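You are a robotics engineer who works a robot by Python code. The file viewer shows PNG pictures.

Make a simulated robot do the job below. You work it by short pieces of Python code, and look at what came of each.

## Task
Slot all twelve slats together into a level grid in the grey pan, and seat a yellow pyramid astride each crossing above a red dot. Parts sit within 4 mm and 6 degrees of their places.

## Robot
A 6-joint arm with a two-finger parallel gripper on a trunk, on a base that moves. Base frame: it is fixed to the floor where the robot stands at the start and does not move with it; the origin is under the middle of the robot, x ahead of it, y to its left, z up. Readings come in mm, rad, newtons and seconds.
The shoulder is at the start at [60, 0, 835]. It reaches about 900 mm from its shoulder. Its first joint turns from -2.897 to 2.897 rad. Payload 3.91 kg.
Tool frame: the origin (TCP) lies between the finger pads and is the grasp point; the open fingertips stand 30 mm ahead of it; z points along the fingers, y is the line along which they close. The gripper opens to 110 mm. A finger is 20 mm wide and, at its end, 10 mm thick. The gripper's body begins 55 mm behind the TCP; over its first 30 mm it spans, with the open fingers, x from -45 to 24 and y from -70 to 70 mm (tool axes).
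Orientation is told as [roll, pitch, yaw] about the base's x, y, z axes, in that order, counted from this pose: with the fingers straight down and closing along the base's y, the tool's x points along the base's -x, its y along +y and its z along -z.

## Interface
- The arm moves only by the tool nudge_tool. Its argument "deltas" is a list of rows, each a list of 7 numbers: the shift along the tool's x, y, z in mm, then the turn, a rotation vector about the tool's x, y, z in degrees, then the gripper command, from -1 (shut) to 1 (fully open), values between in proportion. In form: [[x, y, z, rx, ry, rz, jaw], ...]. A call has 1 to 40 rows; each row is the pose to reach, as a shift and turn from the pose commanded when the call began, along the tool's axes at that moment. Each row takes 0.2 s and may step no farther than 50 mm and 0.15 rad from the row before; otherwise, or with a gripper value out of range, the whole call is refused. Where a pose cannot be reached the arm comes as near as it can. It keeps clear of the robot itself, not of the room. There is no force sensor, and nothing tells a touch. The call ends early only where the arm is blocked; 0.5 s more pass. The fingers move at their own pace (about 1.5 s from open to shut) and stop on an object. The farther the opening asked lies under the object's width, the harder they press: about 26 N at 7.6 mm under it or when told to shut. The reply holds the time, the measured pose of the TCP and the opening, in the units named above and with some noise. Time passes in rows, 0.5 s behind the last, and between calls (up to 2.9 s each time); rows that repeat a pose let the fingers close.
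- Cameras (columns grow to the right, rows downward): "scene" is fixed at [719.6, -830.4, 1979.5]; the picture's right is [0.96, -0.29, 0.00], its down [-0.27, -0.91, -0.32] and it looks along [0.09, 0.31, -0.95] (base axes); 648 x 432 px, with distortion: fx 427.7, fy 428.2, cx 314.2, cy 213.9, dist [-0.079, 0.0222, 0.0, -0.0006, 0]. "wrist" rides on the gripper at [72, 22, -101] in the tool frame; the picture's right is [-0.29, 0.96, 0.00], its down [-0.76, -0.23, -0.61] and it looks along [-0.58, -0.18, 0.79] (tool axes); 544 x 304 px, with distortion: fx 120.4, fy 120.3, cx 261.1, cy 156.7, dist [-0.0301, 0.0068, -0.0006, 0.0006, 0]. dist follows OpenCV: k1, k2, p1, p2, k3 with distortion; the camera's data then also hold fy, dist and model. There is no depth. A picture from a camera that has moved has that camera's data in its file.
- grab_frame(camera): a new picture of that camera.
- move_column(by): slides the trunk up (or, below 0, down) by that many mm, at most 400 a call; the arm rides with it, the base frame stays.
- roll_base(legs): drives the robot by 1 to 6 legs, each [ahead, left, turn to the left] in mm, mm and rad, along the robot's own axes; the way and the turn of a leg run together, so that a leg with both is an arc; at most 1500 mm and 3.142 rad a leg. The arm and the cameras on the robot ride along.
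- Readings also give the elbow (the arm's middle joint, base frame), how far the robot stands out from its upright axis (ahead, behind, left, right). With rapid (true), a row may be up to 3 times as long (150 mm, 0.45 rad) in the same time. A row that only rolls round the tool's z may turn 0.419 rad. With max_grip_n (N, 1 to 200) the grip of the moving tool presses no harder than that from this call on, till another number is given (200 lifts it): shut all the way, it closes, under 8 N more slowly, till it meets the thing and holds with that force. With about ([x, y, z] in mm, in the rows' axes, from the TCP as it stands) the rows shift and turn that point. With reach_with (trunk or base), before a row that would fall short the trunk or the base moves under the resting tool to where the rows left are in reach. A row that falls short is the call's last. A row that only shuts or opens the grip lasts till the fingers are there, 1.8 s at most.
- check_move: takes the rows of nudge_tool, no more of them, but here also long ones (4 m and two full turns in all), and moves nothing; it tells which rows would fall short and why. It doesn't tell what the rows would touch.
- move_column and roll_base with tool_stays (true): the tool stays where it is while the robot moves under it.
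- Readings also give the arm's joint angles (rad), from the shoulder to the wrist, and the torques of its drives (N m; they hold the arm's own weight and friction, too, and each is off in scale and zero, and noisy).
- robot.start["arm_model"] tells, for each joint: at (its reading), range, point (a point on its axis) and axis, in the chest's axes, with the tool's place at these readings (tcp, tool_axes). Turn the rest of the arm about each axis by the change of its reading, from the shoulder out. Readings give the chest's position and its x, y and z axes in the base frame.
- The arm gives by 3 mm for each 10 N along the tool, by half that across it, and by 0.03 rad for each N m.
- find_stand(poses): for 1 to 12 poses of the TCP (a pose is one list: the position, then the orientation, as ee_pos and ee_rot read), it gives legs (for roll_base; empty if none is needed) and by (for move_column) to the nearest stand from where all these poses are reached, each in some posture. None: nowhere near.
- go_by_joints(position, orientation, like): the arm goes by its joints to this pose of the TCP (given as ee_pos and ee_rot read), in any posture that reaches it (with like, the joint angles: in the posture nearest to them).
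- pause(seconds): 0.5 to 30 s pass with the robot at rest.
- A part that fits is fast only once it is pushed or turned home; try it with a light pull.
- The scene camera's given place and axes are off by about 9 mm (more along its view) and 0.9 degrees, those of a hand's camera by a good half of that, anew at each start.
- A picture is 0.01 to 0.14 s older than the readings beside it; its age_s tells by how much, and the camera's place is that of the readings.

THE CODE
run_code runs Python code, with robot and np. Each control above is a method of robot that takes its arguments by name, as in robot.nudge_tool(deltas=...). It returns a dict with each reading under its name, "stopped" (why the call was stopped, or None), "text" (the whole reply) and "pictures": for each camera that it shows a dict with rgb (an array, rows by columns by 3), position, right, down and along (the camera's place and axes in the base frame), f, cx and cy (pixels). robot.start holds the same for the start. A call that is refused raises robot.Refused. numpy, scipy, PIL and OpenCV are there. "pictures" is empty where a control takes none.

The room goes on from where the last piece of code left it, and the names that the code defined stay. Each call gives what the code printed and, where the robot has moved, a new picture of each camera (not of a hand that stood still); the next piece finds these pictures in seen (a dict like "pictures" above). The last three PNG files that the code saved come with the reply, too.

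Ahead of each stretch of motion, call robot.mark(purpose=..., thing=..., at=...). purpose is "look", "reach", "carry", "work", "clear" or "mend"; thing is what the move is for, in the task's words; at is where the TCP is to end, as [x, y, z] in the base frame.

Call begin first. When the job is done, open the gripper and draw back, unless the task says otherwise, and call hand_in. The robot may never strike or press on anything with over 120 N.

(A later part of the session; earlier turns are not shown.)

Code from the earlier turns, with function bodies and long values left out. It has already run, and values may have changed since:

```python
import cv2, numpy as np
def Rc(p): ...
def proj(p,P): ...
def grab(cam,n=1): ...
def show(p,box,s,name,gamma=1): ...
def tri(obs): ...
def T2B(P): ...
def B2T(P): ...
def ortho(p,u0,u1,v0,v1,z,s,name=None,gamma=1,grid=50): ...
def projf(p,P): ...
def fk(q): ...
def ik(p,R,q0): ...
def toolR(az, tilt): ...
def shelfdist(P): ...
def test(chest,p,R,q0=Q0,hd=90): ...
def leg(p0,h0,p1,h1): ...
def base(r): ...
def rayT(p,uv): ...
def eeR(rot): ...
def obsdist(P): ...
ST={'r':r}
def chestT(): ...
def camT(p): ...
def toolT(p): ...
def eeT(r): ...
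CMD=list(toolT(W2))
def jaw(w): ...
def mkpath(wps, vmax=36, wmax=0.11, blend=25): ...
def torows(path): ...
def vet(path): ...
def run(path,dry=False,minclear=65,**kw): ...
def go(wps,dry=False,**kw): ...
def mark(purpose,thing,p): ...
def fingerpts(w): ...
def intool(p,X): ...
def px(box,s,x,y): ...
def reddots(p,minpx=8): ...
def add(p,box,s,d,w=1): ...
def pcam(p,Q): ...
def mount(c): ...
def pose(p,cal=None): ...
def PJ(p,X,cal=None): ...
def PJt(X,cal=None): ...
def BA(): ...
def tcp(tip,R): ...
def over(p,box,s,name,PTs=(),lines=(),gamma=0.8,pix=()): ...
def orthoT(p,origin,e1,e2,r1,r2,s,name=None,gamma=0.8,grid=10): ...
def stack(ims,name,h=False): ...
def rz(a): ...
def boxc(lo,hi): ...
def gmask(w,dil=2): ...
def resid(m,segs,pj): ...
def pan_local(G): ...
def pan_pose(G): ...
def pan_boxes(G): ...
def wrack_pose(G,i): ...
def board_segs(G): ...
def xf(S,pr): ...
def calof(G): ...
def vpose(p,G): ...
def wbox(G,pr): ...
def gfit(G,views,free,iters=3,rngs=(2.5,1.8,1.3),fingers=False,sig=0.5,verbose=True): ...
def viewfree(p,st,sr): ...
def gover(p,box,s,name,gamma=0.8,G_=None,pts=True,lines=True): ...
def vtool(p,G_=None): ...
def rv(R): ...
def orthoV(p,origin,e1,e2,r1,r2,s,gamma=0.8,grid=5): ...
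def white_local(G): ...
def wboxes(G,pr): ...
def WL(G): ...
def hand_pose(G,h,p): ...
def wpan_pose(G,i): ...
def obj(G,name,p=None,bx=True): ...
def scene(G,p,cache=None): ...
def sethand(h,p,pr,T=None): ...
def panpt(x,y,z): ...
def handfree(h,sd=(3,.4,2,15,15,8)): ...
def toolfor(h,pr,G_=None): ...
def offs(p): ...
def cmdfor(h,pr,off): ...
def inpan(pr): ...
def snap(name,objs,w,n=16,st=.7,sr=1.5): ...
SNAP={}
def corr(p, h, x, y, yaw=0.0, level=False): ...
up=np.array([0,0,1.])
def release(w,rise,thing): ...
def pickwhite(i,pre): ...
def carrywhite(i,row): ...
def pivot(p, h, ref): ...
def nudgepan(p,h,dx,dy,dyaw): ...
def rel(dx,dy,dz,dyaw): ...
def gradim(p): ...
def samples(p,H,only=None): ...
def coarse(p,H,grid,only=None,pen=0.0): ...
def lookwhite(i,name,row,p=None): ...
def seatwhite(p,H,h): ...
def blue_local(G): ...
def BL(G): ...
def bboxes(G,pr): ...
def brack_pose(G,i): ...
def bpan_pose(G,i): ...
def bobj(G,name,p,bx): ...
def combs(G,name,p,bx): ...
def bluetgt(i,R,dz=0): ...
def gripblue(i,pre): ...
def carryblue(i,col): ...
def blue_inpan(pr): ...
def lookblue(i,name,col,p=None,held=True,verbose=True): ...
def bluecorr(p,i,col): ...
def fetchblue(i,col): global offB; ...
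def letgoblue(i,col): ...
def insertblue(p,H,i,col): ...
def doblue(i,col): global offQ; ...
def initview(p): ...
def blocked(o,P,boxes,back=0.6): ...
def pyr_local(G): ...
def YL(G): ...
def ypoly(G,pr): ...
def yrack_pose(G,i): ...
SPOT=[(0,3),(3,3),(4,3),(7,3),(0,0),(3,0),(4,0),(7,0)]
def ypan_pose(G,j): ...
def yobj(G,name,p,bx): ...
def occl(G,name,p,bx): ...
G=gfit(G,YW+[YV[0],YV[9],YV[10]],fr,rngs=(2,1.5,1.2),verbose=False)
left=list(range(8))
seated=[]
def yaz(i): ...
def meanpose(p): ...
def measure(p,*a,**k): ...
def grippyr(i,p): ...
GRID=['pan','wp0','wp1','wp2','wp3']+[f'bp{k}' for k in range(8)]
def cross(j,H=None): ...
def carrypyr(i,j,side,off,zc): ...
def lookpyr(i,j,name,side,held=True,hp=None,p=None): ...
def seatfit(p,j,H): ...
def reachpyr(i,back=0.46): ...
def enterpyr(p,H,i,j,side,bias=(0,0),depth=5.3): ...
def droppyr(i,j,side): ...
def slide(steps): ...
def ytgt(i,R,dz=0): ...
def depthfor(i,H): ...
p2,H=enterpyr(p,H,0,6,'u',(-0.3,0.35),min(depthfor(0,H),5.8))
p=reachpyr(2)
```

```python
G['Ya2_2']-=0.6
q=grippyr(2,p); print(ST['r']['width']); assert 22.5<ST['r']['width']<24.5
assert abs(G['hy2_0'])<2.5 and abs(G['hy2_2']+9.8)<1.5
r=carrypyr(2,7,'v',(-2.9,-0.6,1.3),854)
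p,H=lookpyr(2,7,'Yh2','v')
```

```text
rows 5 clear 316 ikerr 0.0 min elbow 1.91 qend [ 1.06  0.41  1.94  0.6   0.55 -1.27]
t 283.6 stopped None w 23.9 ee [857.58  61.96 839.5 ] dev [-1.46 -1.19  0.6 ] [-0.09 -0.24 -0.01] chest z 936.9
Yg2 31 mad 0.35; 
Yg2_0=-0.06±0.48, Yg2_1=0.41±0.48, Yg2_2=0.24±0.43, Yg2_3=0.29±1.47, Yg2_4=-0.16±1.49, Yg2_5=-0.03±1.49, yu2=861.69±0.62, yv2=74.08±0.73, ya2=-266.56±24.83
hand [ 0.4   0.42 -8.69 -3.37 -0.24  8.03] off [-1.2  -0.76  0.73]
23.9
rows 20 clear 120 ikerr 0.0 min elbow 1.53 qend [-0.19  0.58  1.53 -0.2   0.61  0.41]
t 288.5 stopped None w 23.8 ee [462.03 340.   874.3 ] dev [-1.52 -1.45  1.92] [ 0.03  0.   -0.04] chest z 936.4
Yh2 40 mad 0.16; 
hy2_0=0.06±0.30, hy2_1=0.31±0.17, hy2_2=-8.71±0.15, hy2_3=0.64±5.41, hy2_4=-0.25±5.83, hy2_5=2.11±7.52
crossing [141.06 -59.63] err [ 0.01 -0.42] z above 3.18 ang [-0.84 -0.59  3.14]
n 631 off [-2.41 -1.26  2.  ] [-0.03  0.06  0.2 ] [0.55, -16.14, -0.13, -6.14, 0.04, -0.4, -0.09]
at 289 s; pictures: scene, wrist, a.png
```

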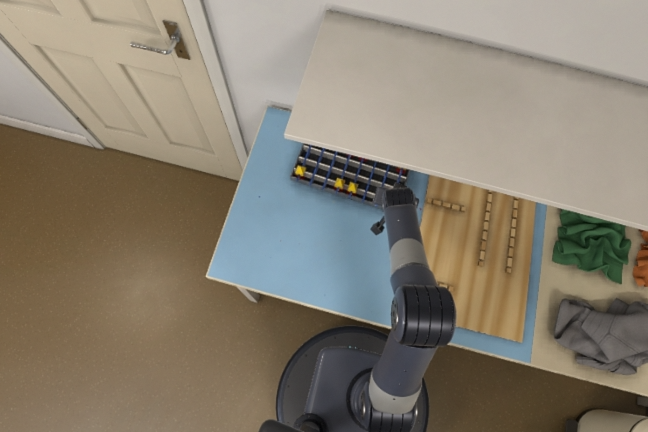

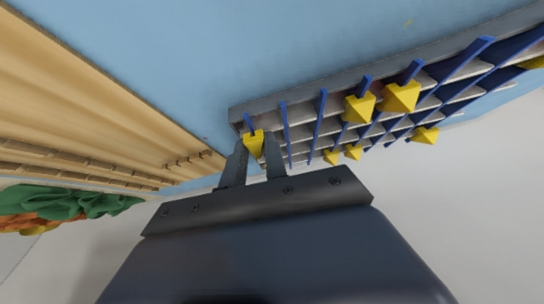

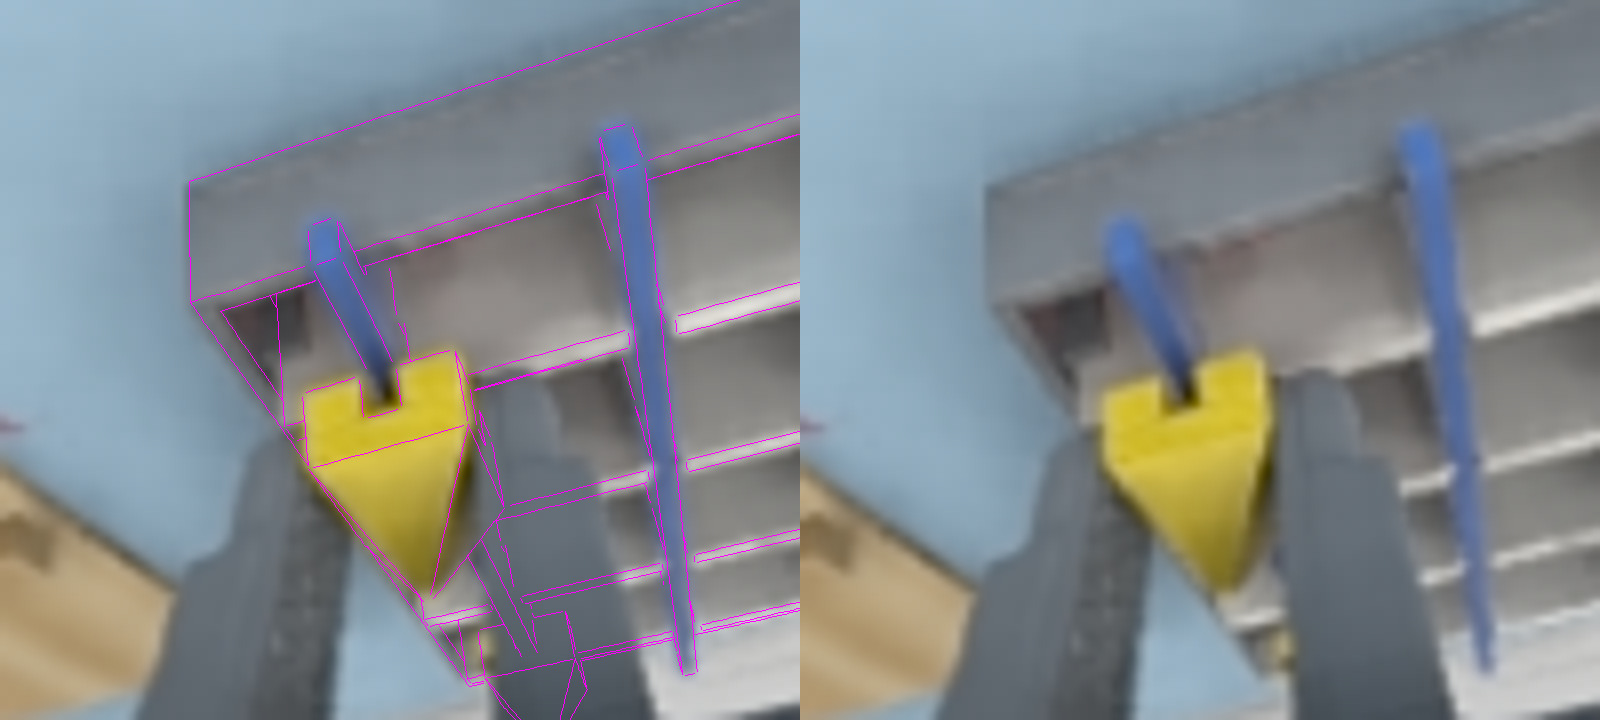

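```python
print(depthfor(2,H))
p2,H=enterpyr(p,H,2,7,'v',(-0.4,0.3),depthfor(2,H))
if p2['dtq']<1.8 and p2['err'][2]<-2.8:
    G.update(H); droppyr(2,7,'v')
print(seated,left)
```

```text
4.262563563900418
rows 4 clear 129 ikerr 0.0 min elbow 1.54 qend [-0.19  0.59  1.54 -0.2   0.59  0.41]
t 289.5 stopped None w 23.8 ee [461.78 339.84 866.  ] dev [-1.42 -2.36  1.06] [-0.02  0.06 -0.07] chest z 936.4
Yi2 40 mad 0.14; 
hy2_0=0.10±0.30, hy2_1=0.28±0.17, hy2_2=-8.72±0.15, hy2_3=0.57±5.40, hy2_4=0.05±5.82, hy2_5=1.19±7.51
crossing [140.96 -59.51] err [-0.19 -0.15] z above -4.58 ang [-1.34  1.15  2.21]
n 582 off [-2.25 -1.54  1.71] [-0.07  0.16  0.2 ] [0.87, -15.52, -0.13, -6.67, 0.01, -0.41, -0.11]
torque change 0.62
rows 1 clear 133 ikerr 0.0 min elbow 1.54 qend [-0.19  0.59  1.54 -0.2   0.59  0.41]
t 290.2 stopped None w 30.7 ee [461.69 339.79 866.2 ] dev [-1.51 -2.41  1.26] [0.1  0.05 0.04] chest z 936.4
n 561 off [-2.37 -1.56  1.79] [-0.13  0.14  0.19] [0.31, -16.18, -0.11, -6.24, -0.01, -0.36, -0.05]
Yk2 47 mad 0.21; 
ypx7=0.72±0.29, ypy7=0.80±0.45, ypz7=-1.04±0.50, ypa7=-15.14±19.00, ypr7=-2.71±16.53, ypp7=-4.55±12.47
[0, 1, 2, 3, 4, 5, 6, 7] []
at 290 s; pictures: scene, wrist, a.png, c.png
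```

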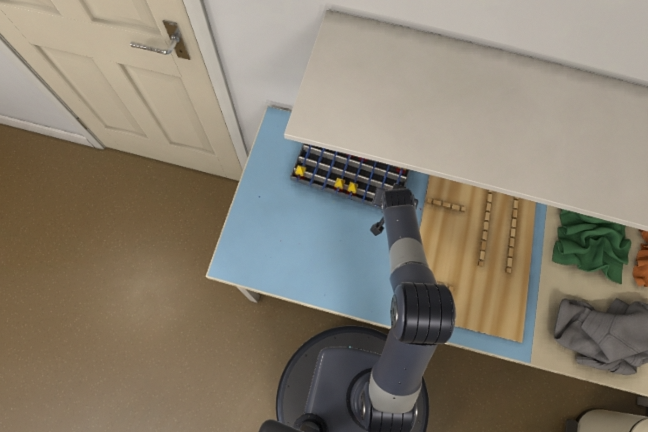

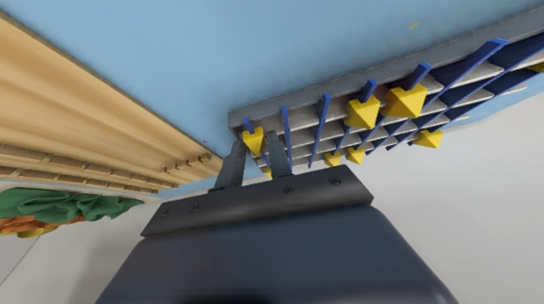

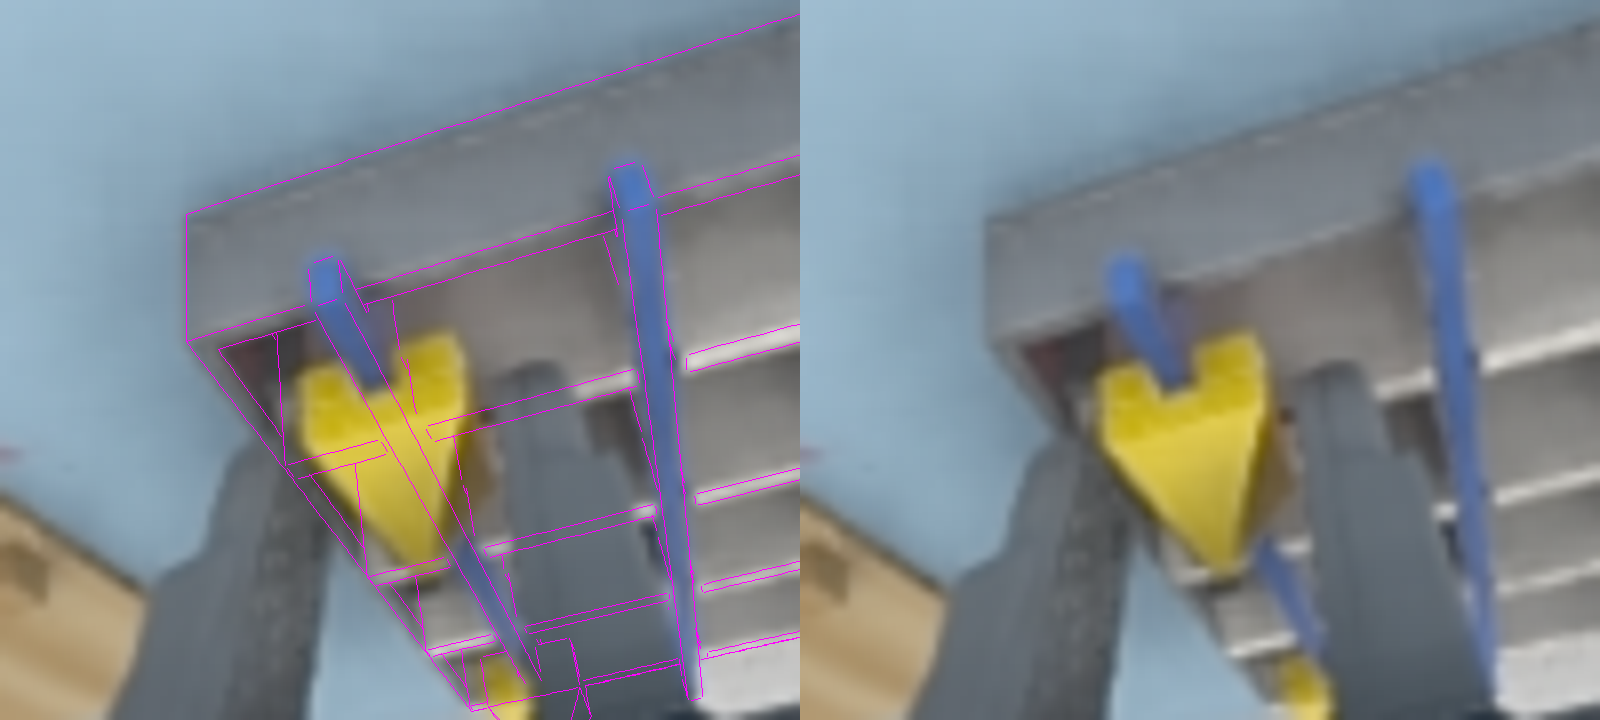

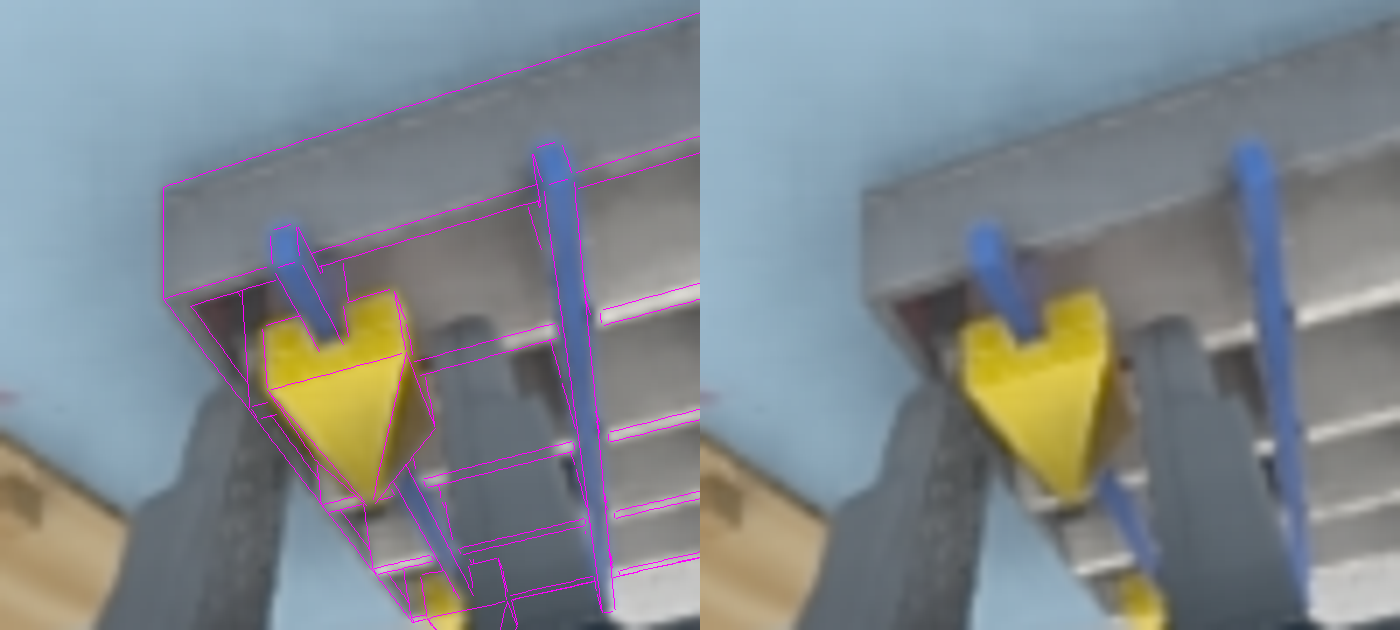

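```python
hx=CMD[1][:,0]*[1,1,0]; hx/=np.linalg.norm(hx)
a=CMD[0]+up*44+hx*44*.46
e=CMD[0]+up*105+hx*75
mark('clear','yellow pyramid',e)
r=run(mkpath([(a,CMD[1],31,18,12),(e,CMD[1],110,None)],wmax=0.125)+[(e,CMD[1].copy(),1.0)]*0)
print(r['width'])
```

```text
rows 7 clear 89 ikerr 0.0 min elbow 1.55 qend [-0.24  0.27  1.64 -0.18  0.82  0.42]
t 292.1 stopped None w 109.5 ee [456.05 262.21 971.4 ] dev [-1.5  -5.2   1.46] [ 0.2  -0.06  0.05] chest z 936.3
109.5
at 292 s; pictures: scene, wrist
```

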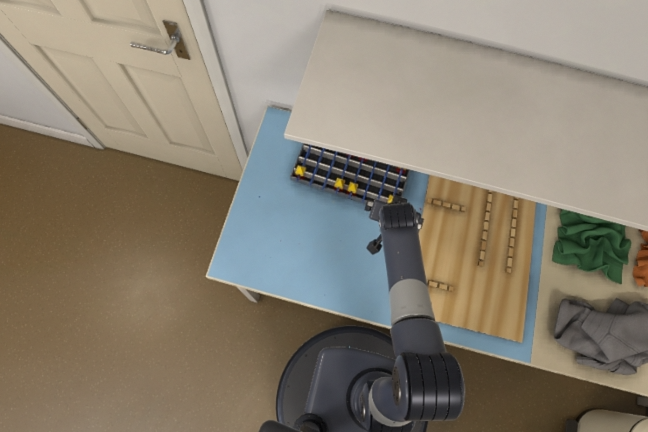

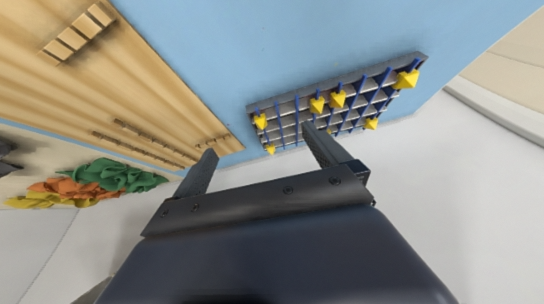

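```python
p=snap('Fin',GRID+[f'yp{k}' for k in seated],110,n=32,st=2,sr=4); meanpose(p); p['step']=3
H=gfit(G,[p],p['free'],rngs=(2.2,1.8,1.3))
stack([gover(p,(235,40,440,165),7,'a.png',G_=H,gamma=.8,pts=False),gover(p,(235,40,440,165),7,'a.png',G_=H,gamma=.8,pts=False,lines=False)],'a.png',h=False)
ps=grab('scene',16); show(ps,(280,130,425,225),8,'b.png',.75)
for j in range(8): print(j,SPOT[j],[round(float(G[f'yp{c}{j}']),1) for c in 'xyzarp'])
print([round(float(G[f'bpx{k}']),1) for k in range(8)],[round(float(G[f'bpy{k}']),1) for k in range(8)],[round(float(G.get(f'bpz{k}',np.nan)),1) for k in range(8)])
print([round(float(G[f'wpx{k}']),1) for k in range(4)],[round(float(G[f'wpy{k}']),1) for k in range(4)],[round(float(G.get(f'wpz{k}',np.nan)),1) for k in range(4)])
```

```text
Fin 156 mad 0.19; 
Fin_0=0.26±0.39, Fin_1=-0.76±0.41, Fin_2=0.34±0.43, Fin_3=-2.41±1.61, Fin_4=1.11±1.32, Fin_5=4.08±1.00
0 (0, 3) [1.1, 0.6, -0.2, -15.1, -0.4, 5.0]
1 (3, 3) [1.2, 0.8, -0.5, -21.5, 2.1, 2.0]
2 (4, 3) [1.4, 0.3, 0.2, -1.9, 8.5, 0.5]
3 (7, 3) [1.3, 1.7, -1.5, -9.3, 2.7, 8.0]
4 (0, 0) [0.4, 0.7, -0.2, -4.5, 3.1, -2.8]
5 (3, 0) [1.5, 0.7, -0.6, 3.4, -3.5, -2.3]
6 (4, 0) [1.1, 0.3, 0.1, -6.4, -0.2, 3.0]
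7 (7, 0) [0.7, 0.8, -1.0, -15.1, -2.7, -4.5]
[0.3, 1.3, 0.4, 1.0, 1.0, 0.5, 0.9, 0.6] [0.2, 0.3, 0.3, 0.2, -0.1, -0.1, -0.4, -0.2] [0.1, 0.9, 0.7, 0.2, -0.1, 0.1, 0.3, 0.3]
[0.1, 0.5, 0.3, 0.2] [1.2, 0.7, 0.9, 1.6] [-0.3, -0.0, -0.5, -0.7]
at 292 s; pictures: a.png, b.png
```

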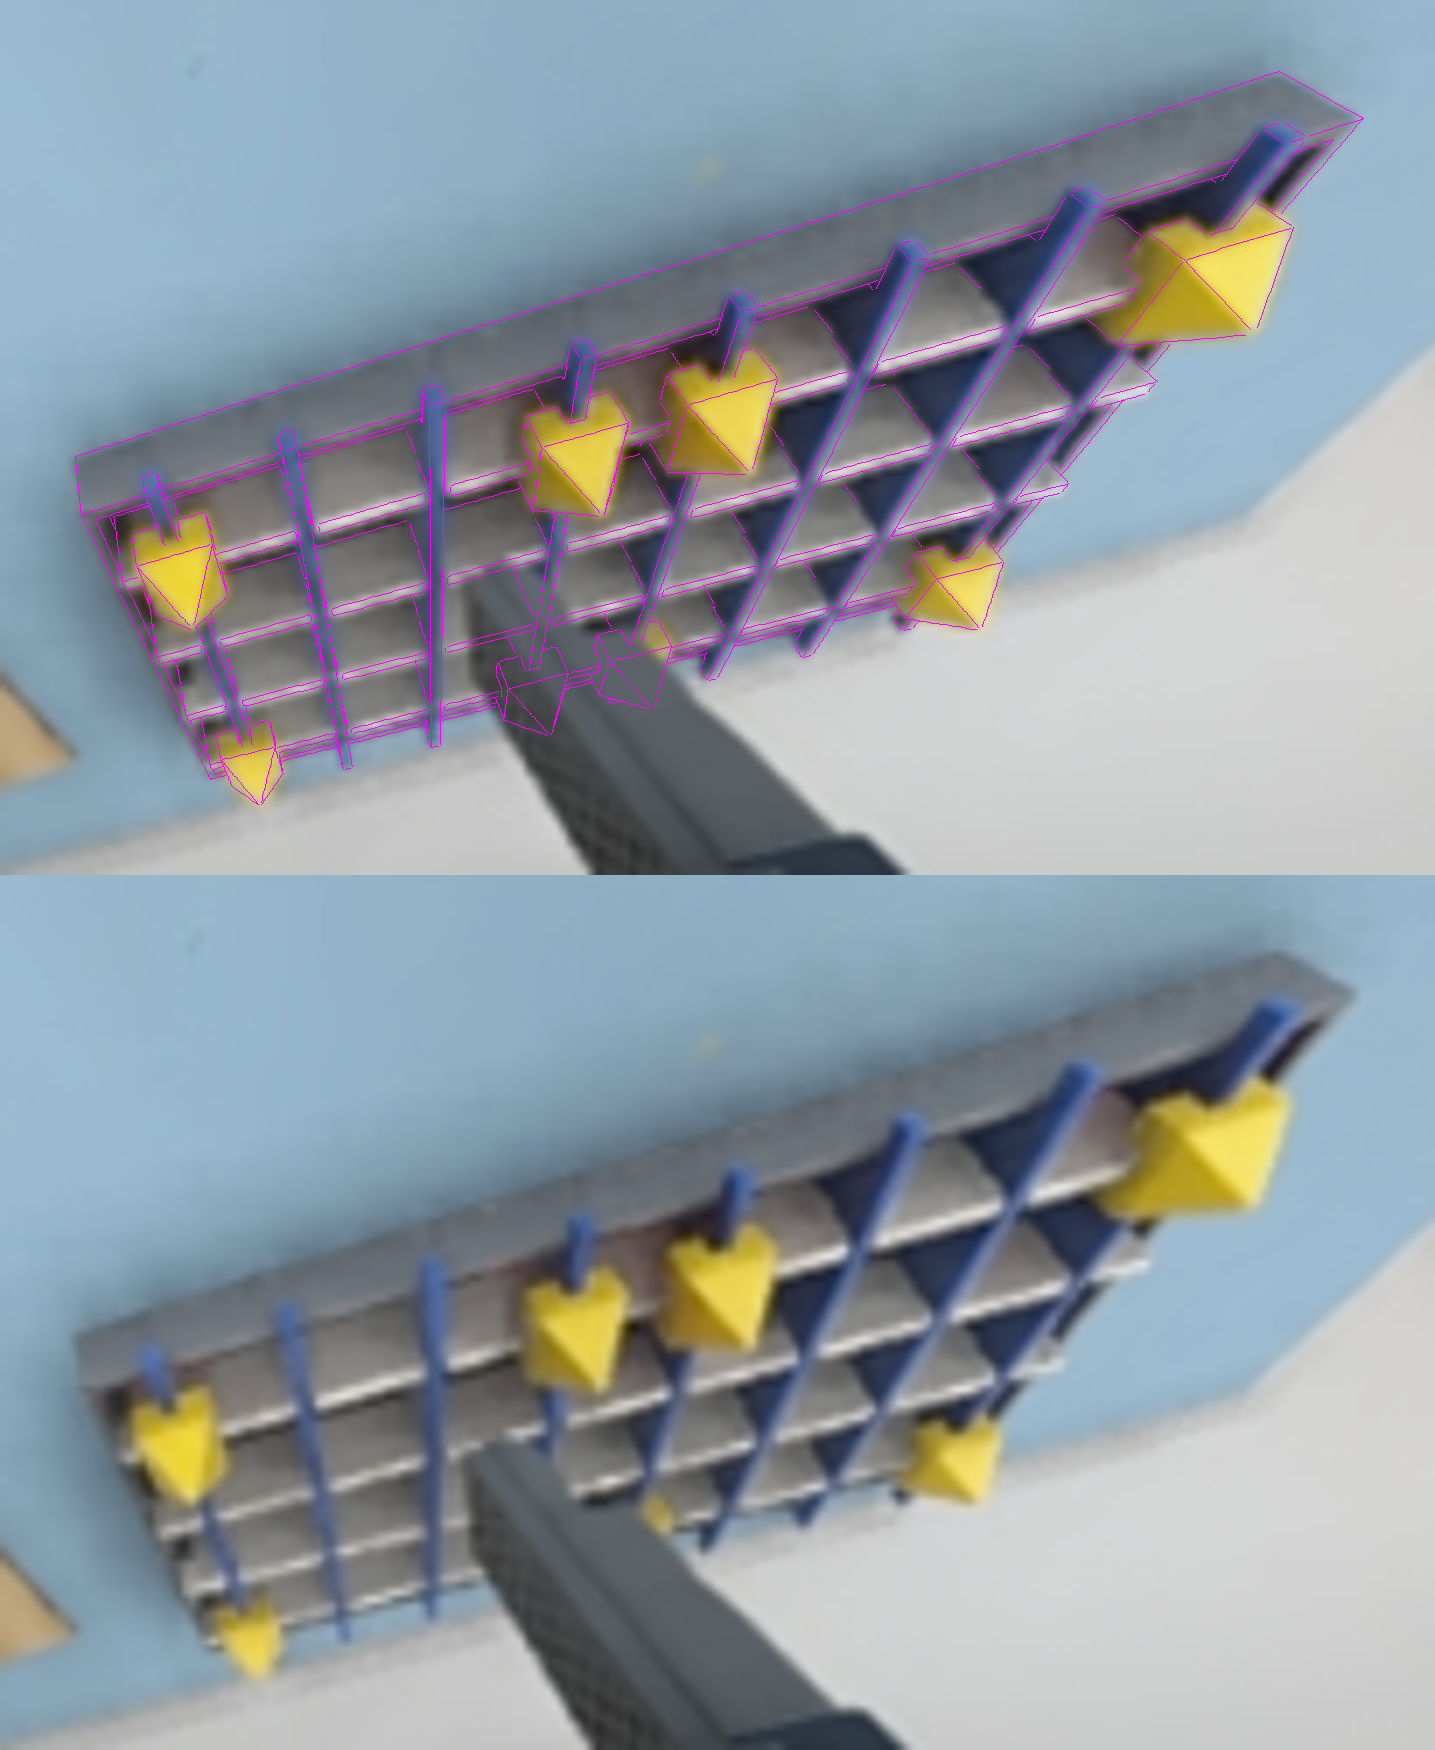

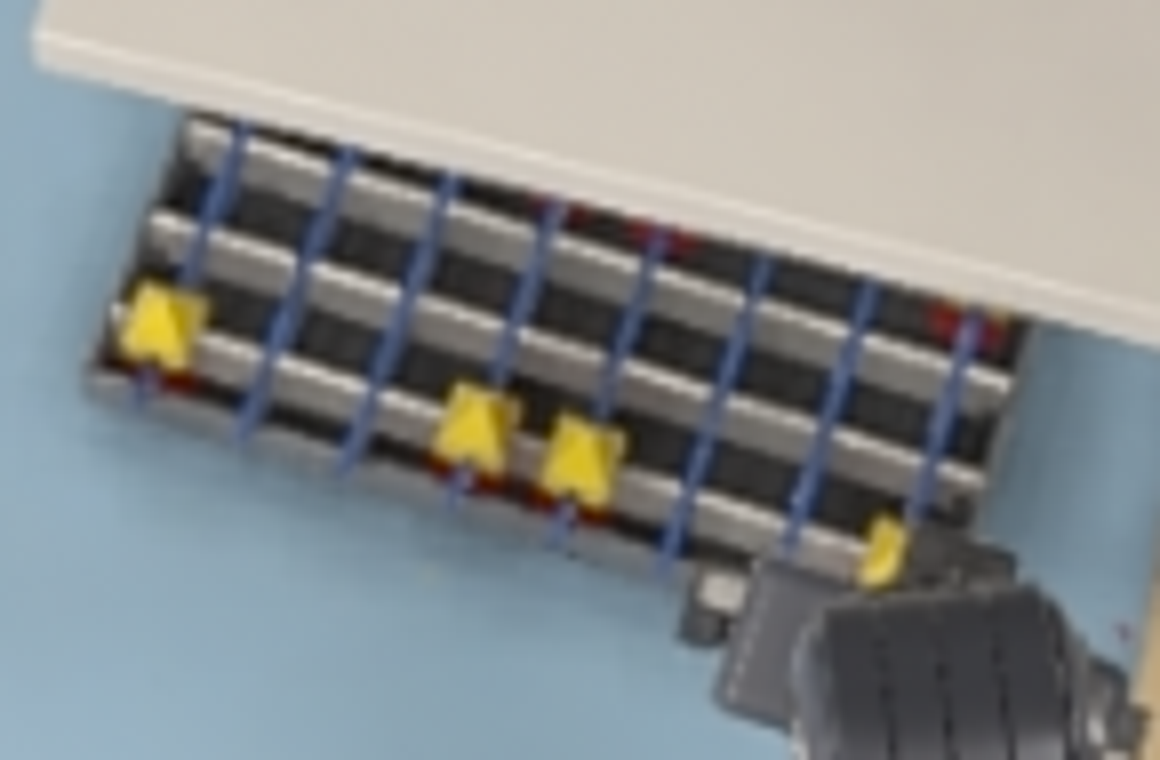

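```python
q=SNAP['Yk2']; q['objs']=GRID+[f'yp{k}' for k in seated]
stack([gover(q,(300,115,460,180),9,'a.png',gamma=.8,pts=False),gover(q,(300,115,460,180),9,'a.png',gamma=.8,pts=False,lines=False)],'a.png',h=False)
```

```text
at 292 s; pictures: a.png
```

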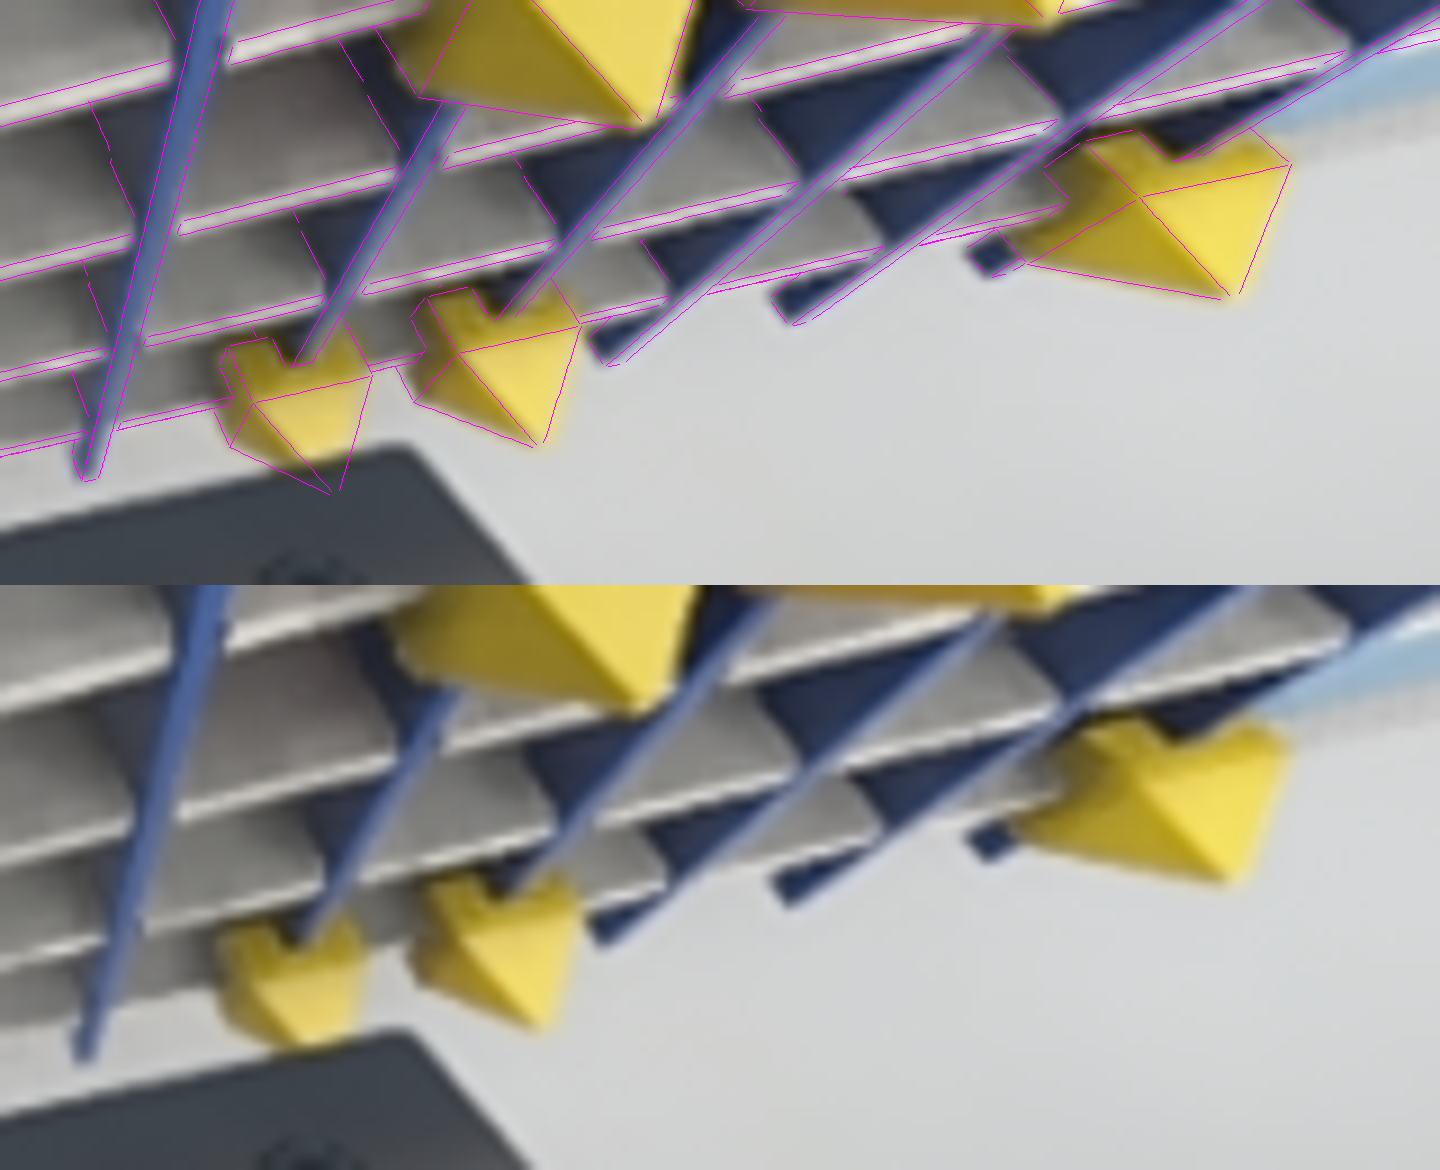

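Request:
hand_in()

```text
Handed in.
```

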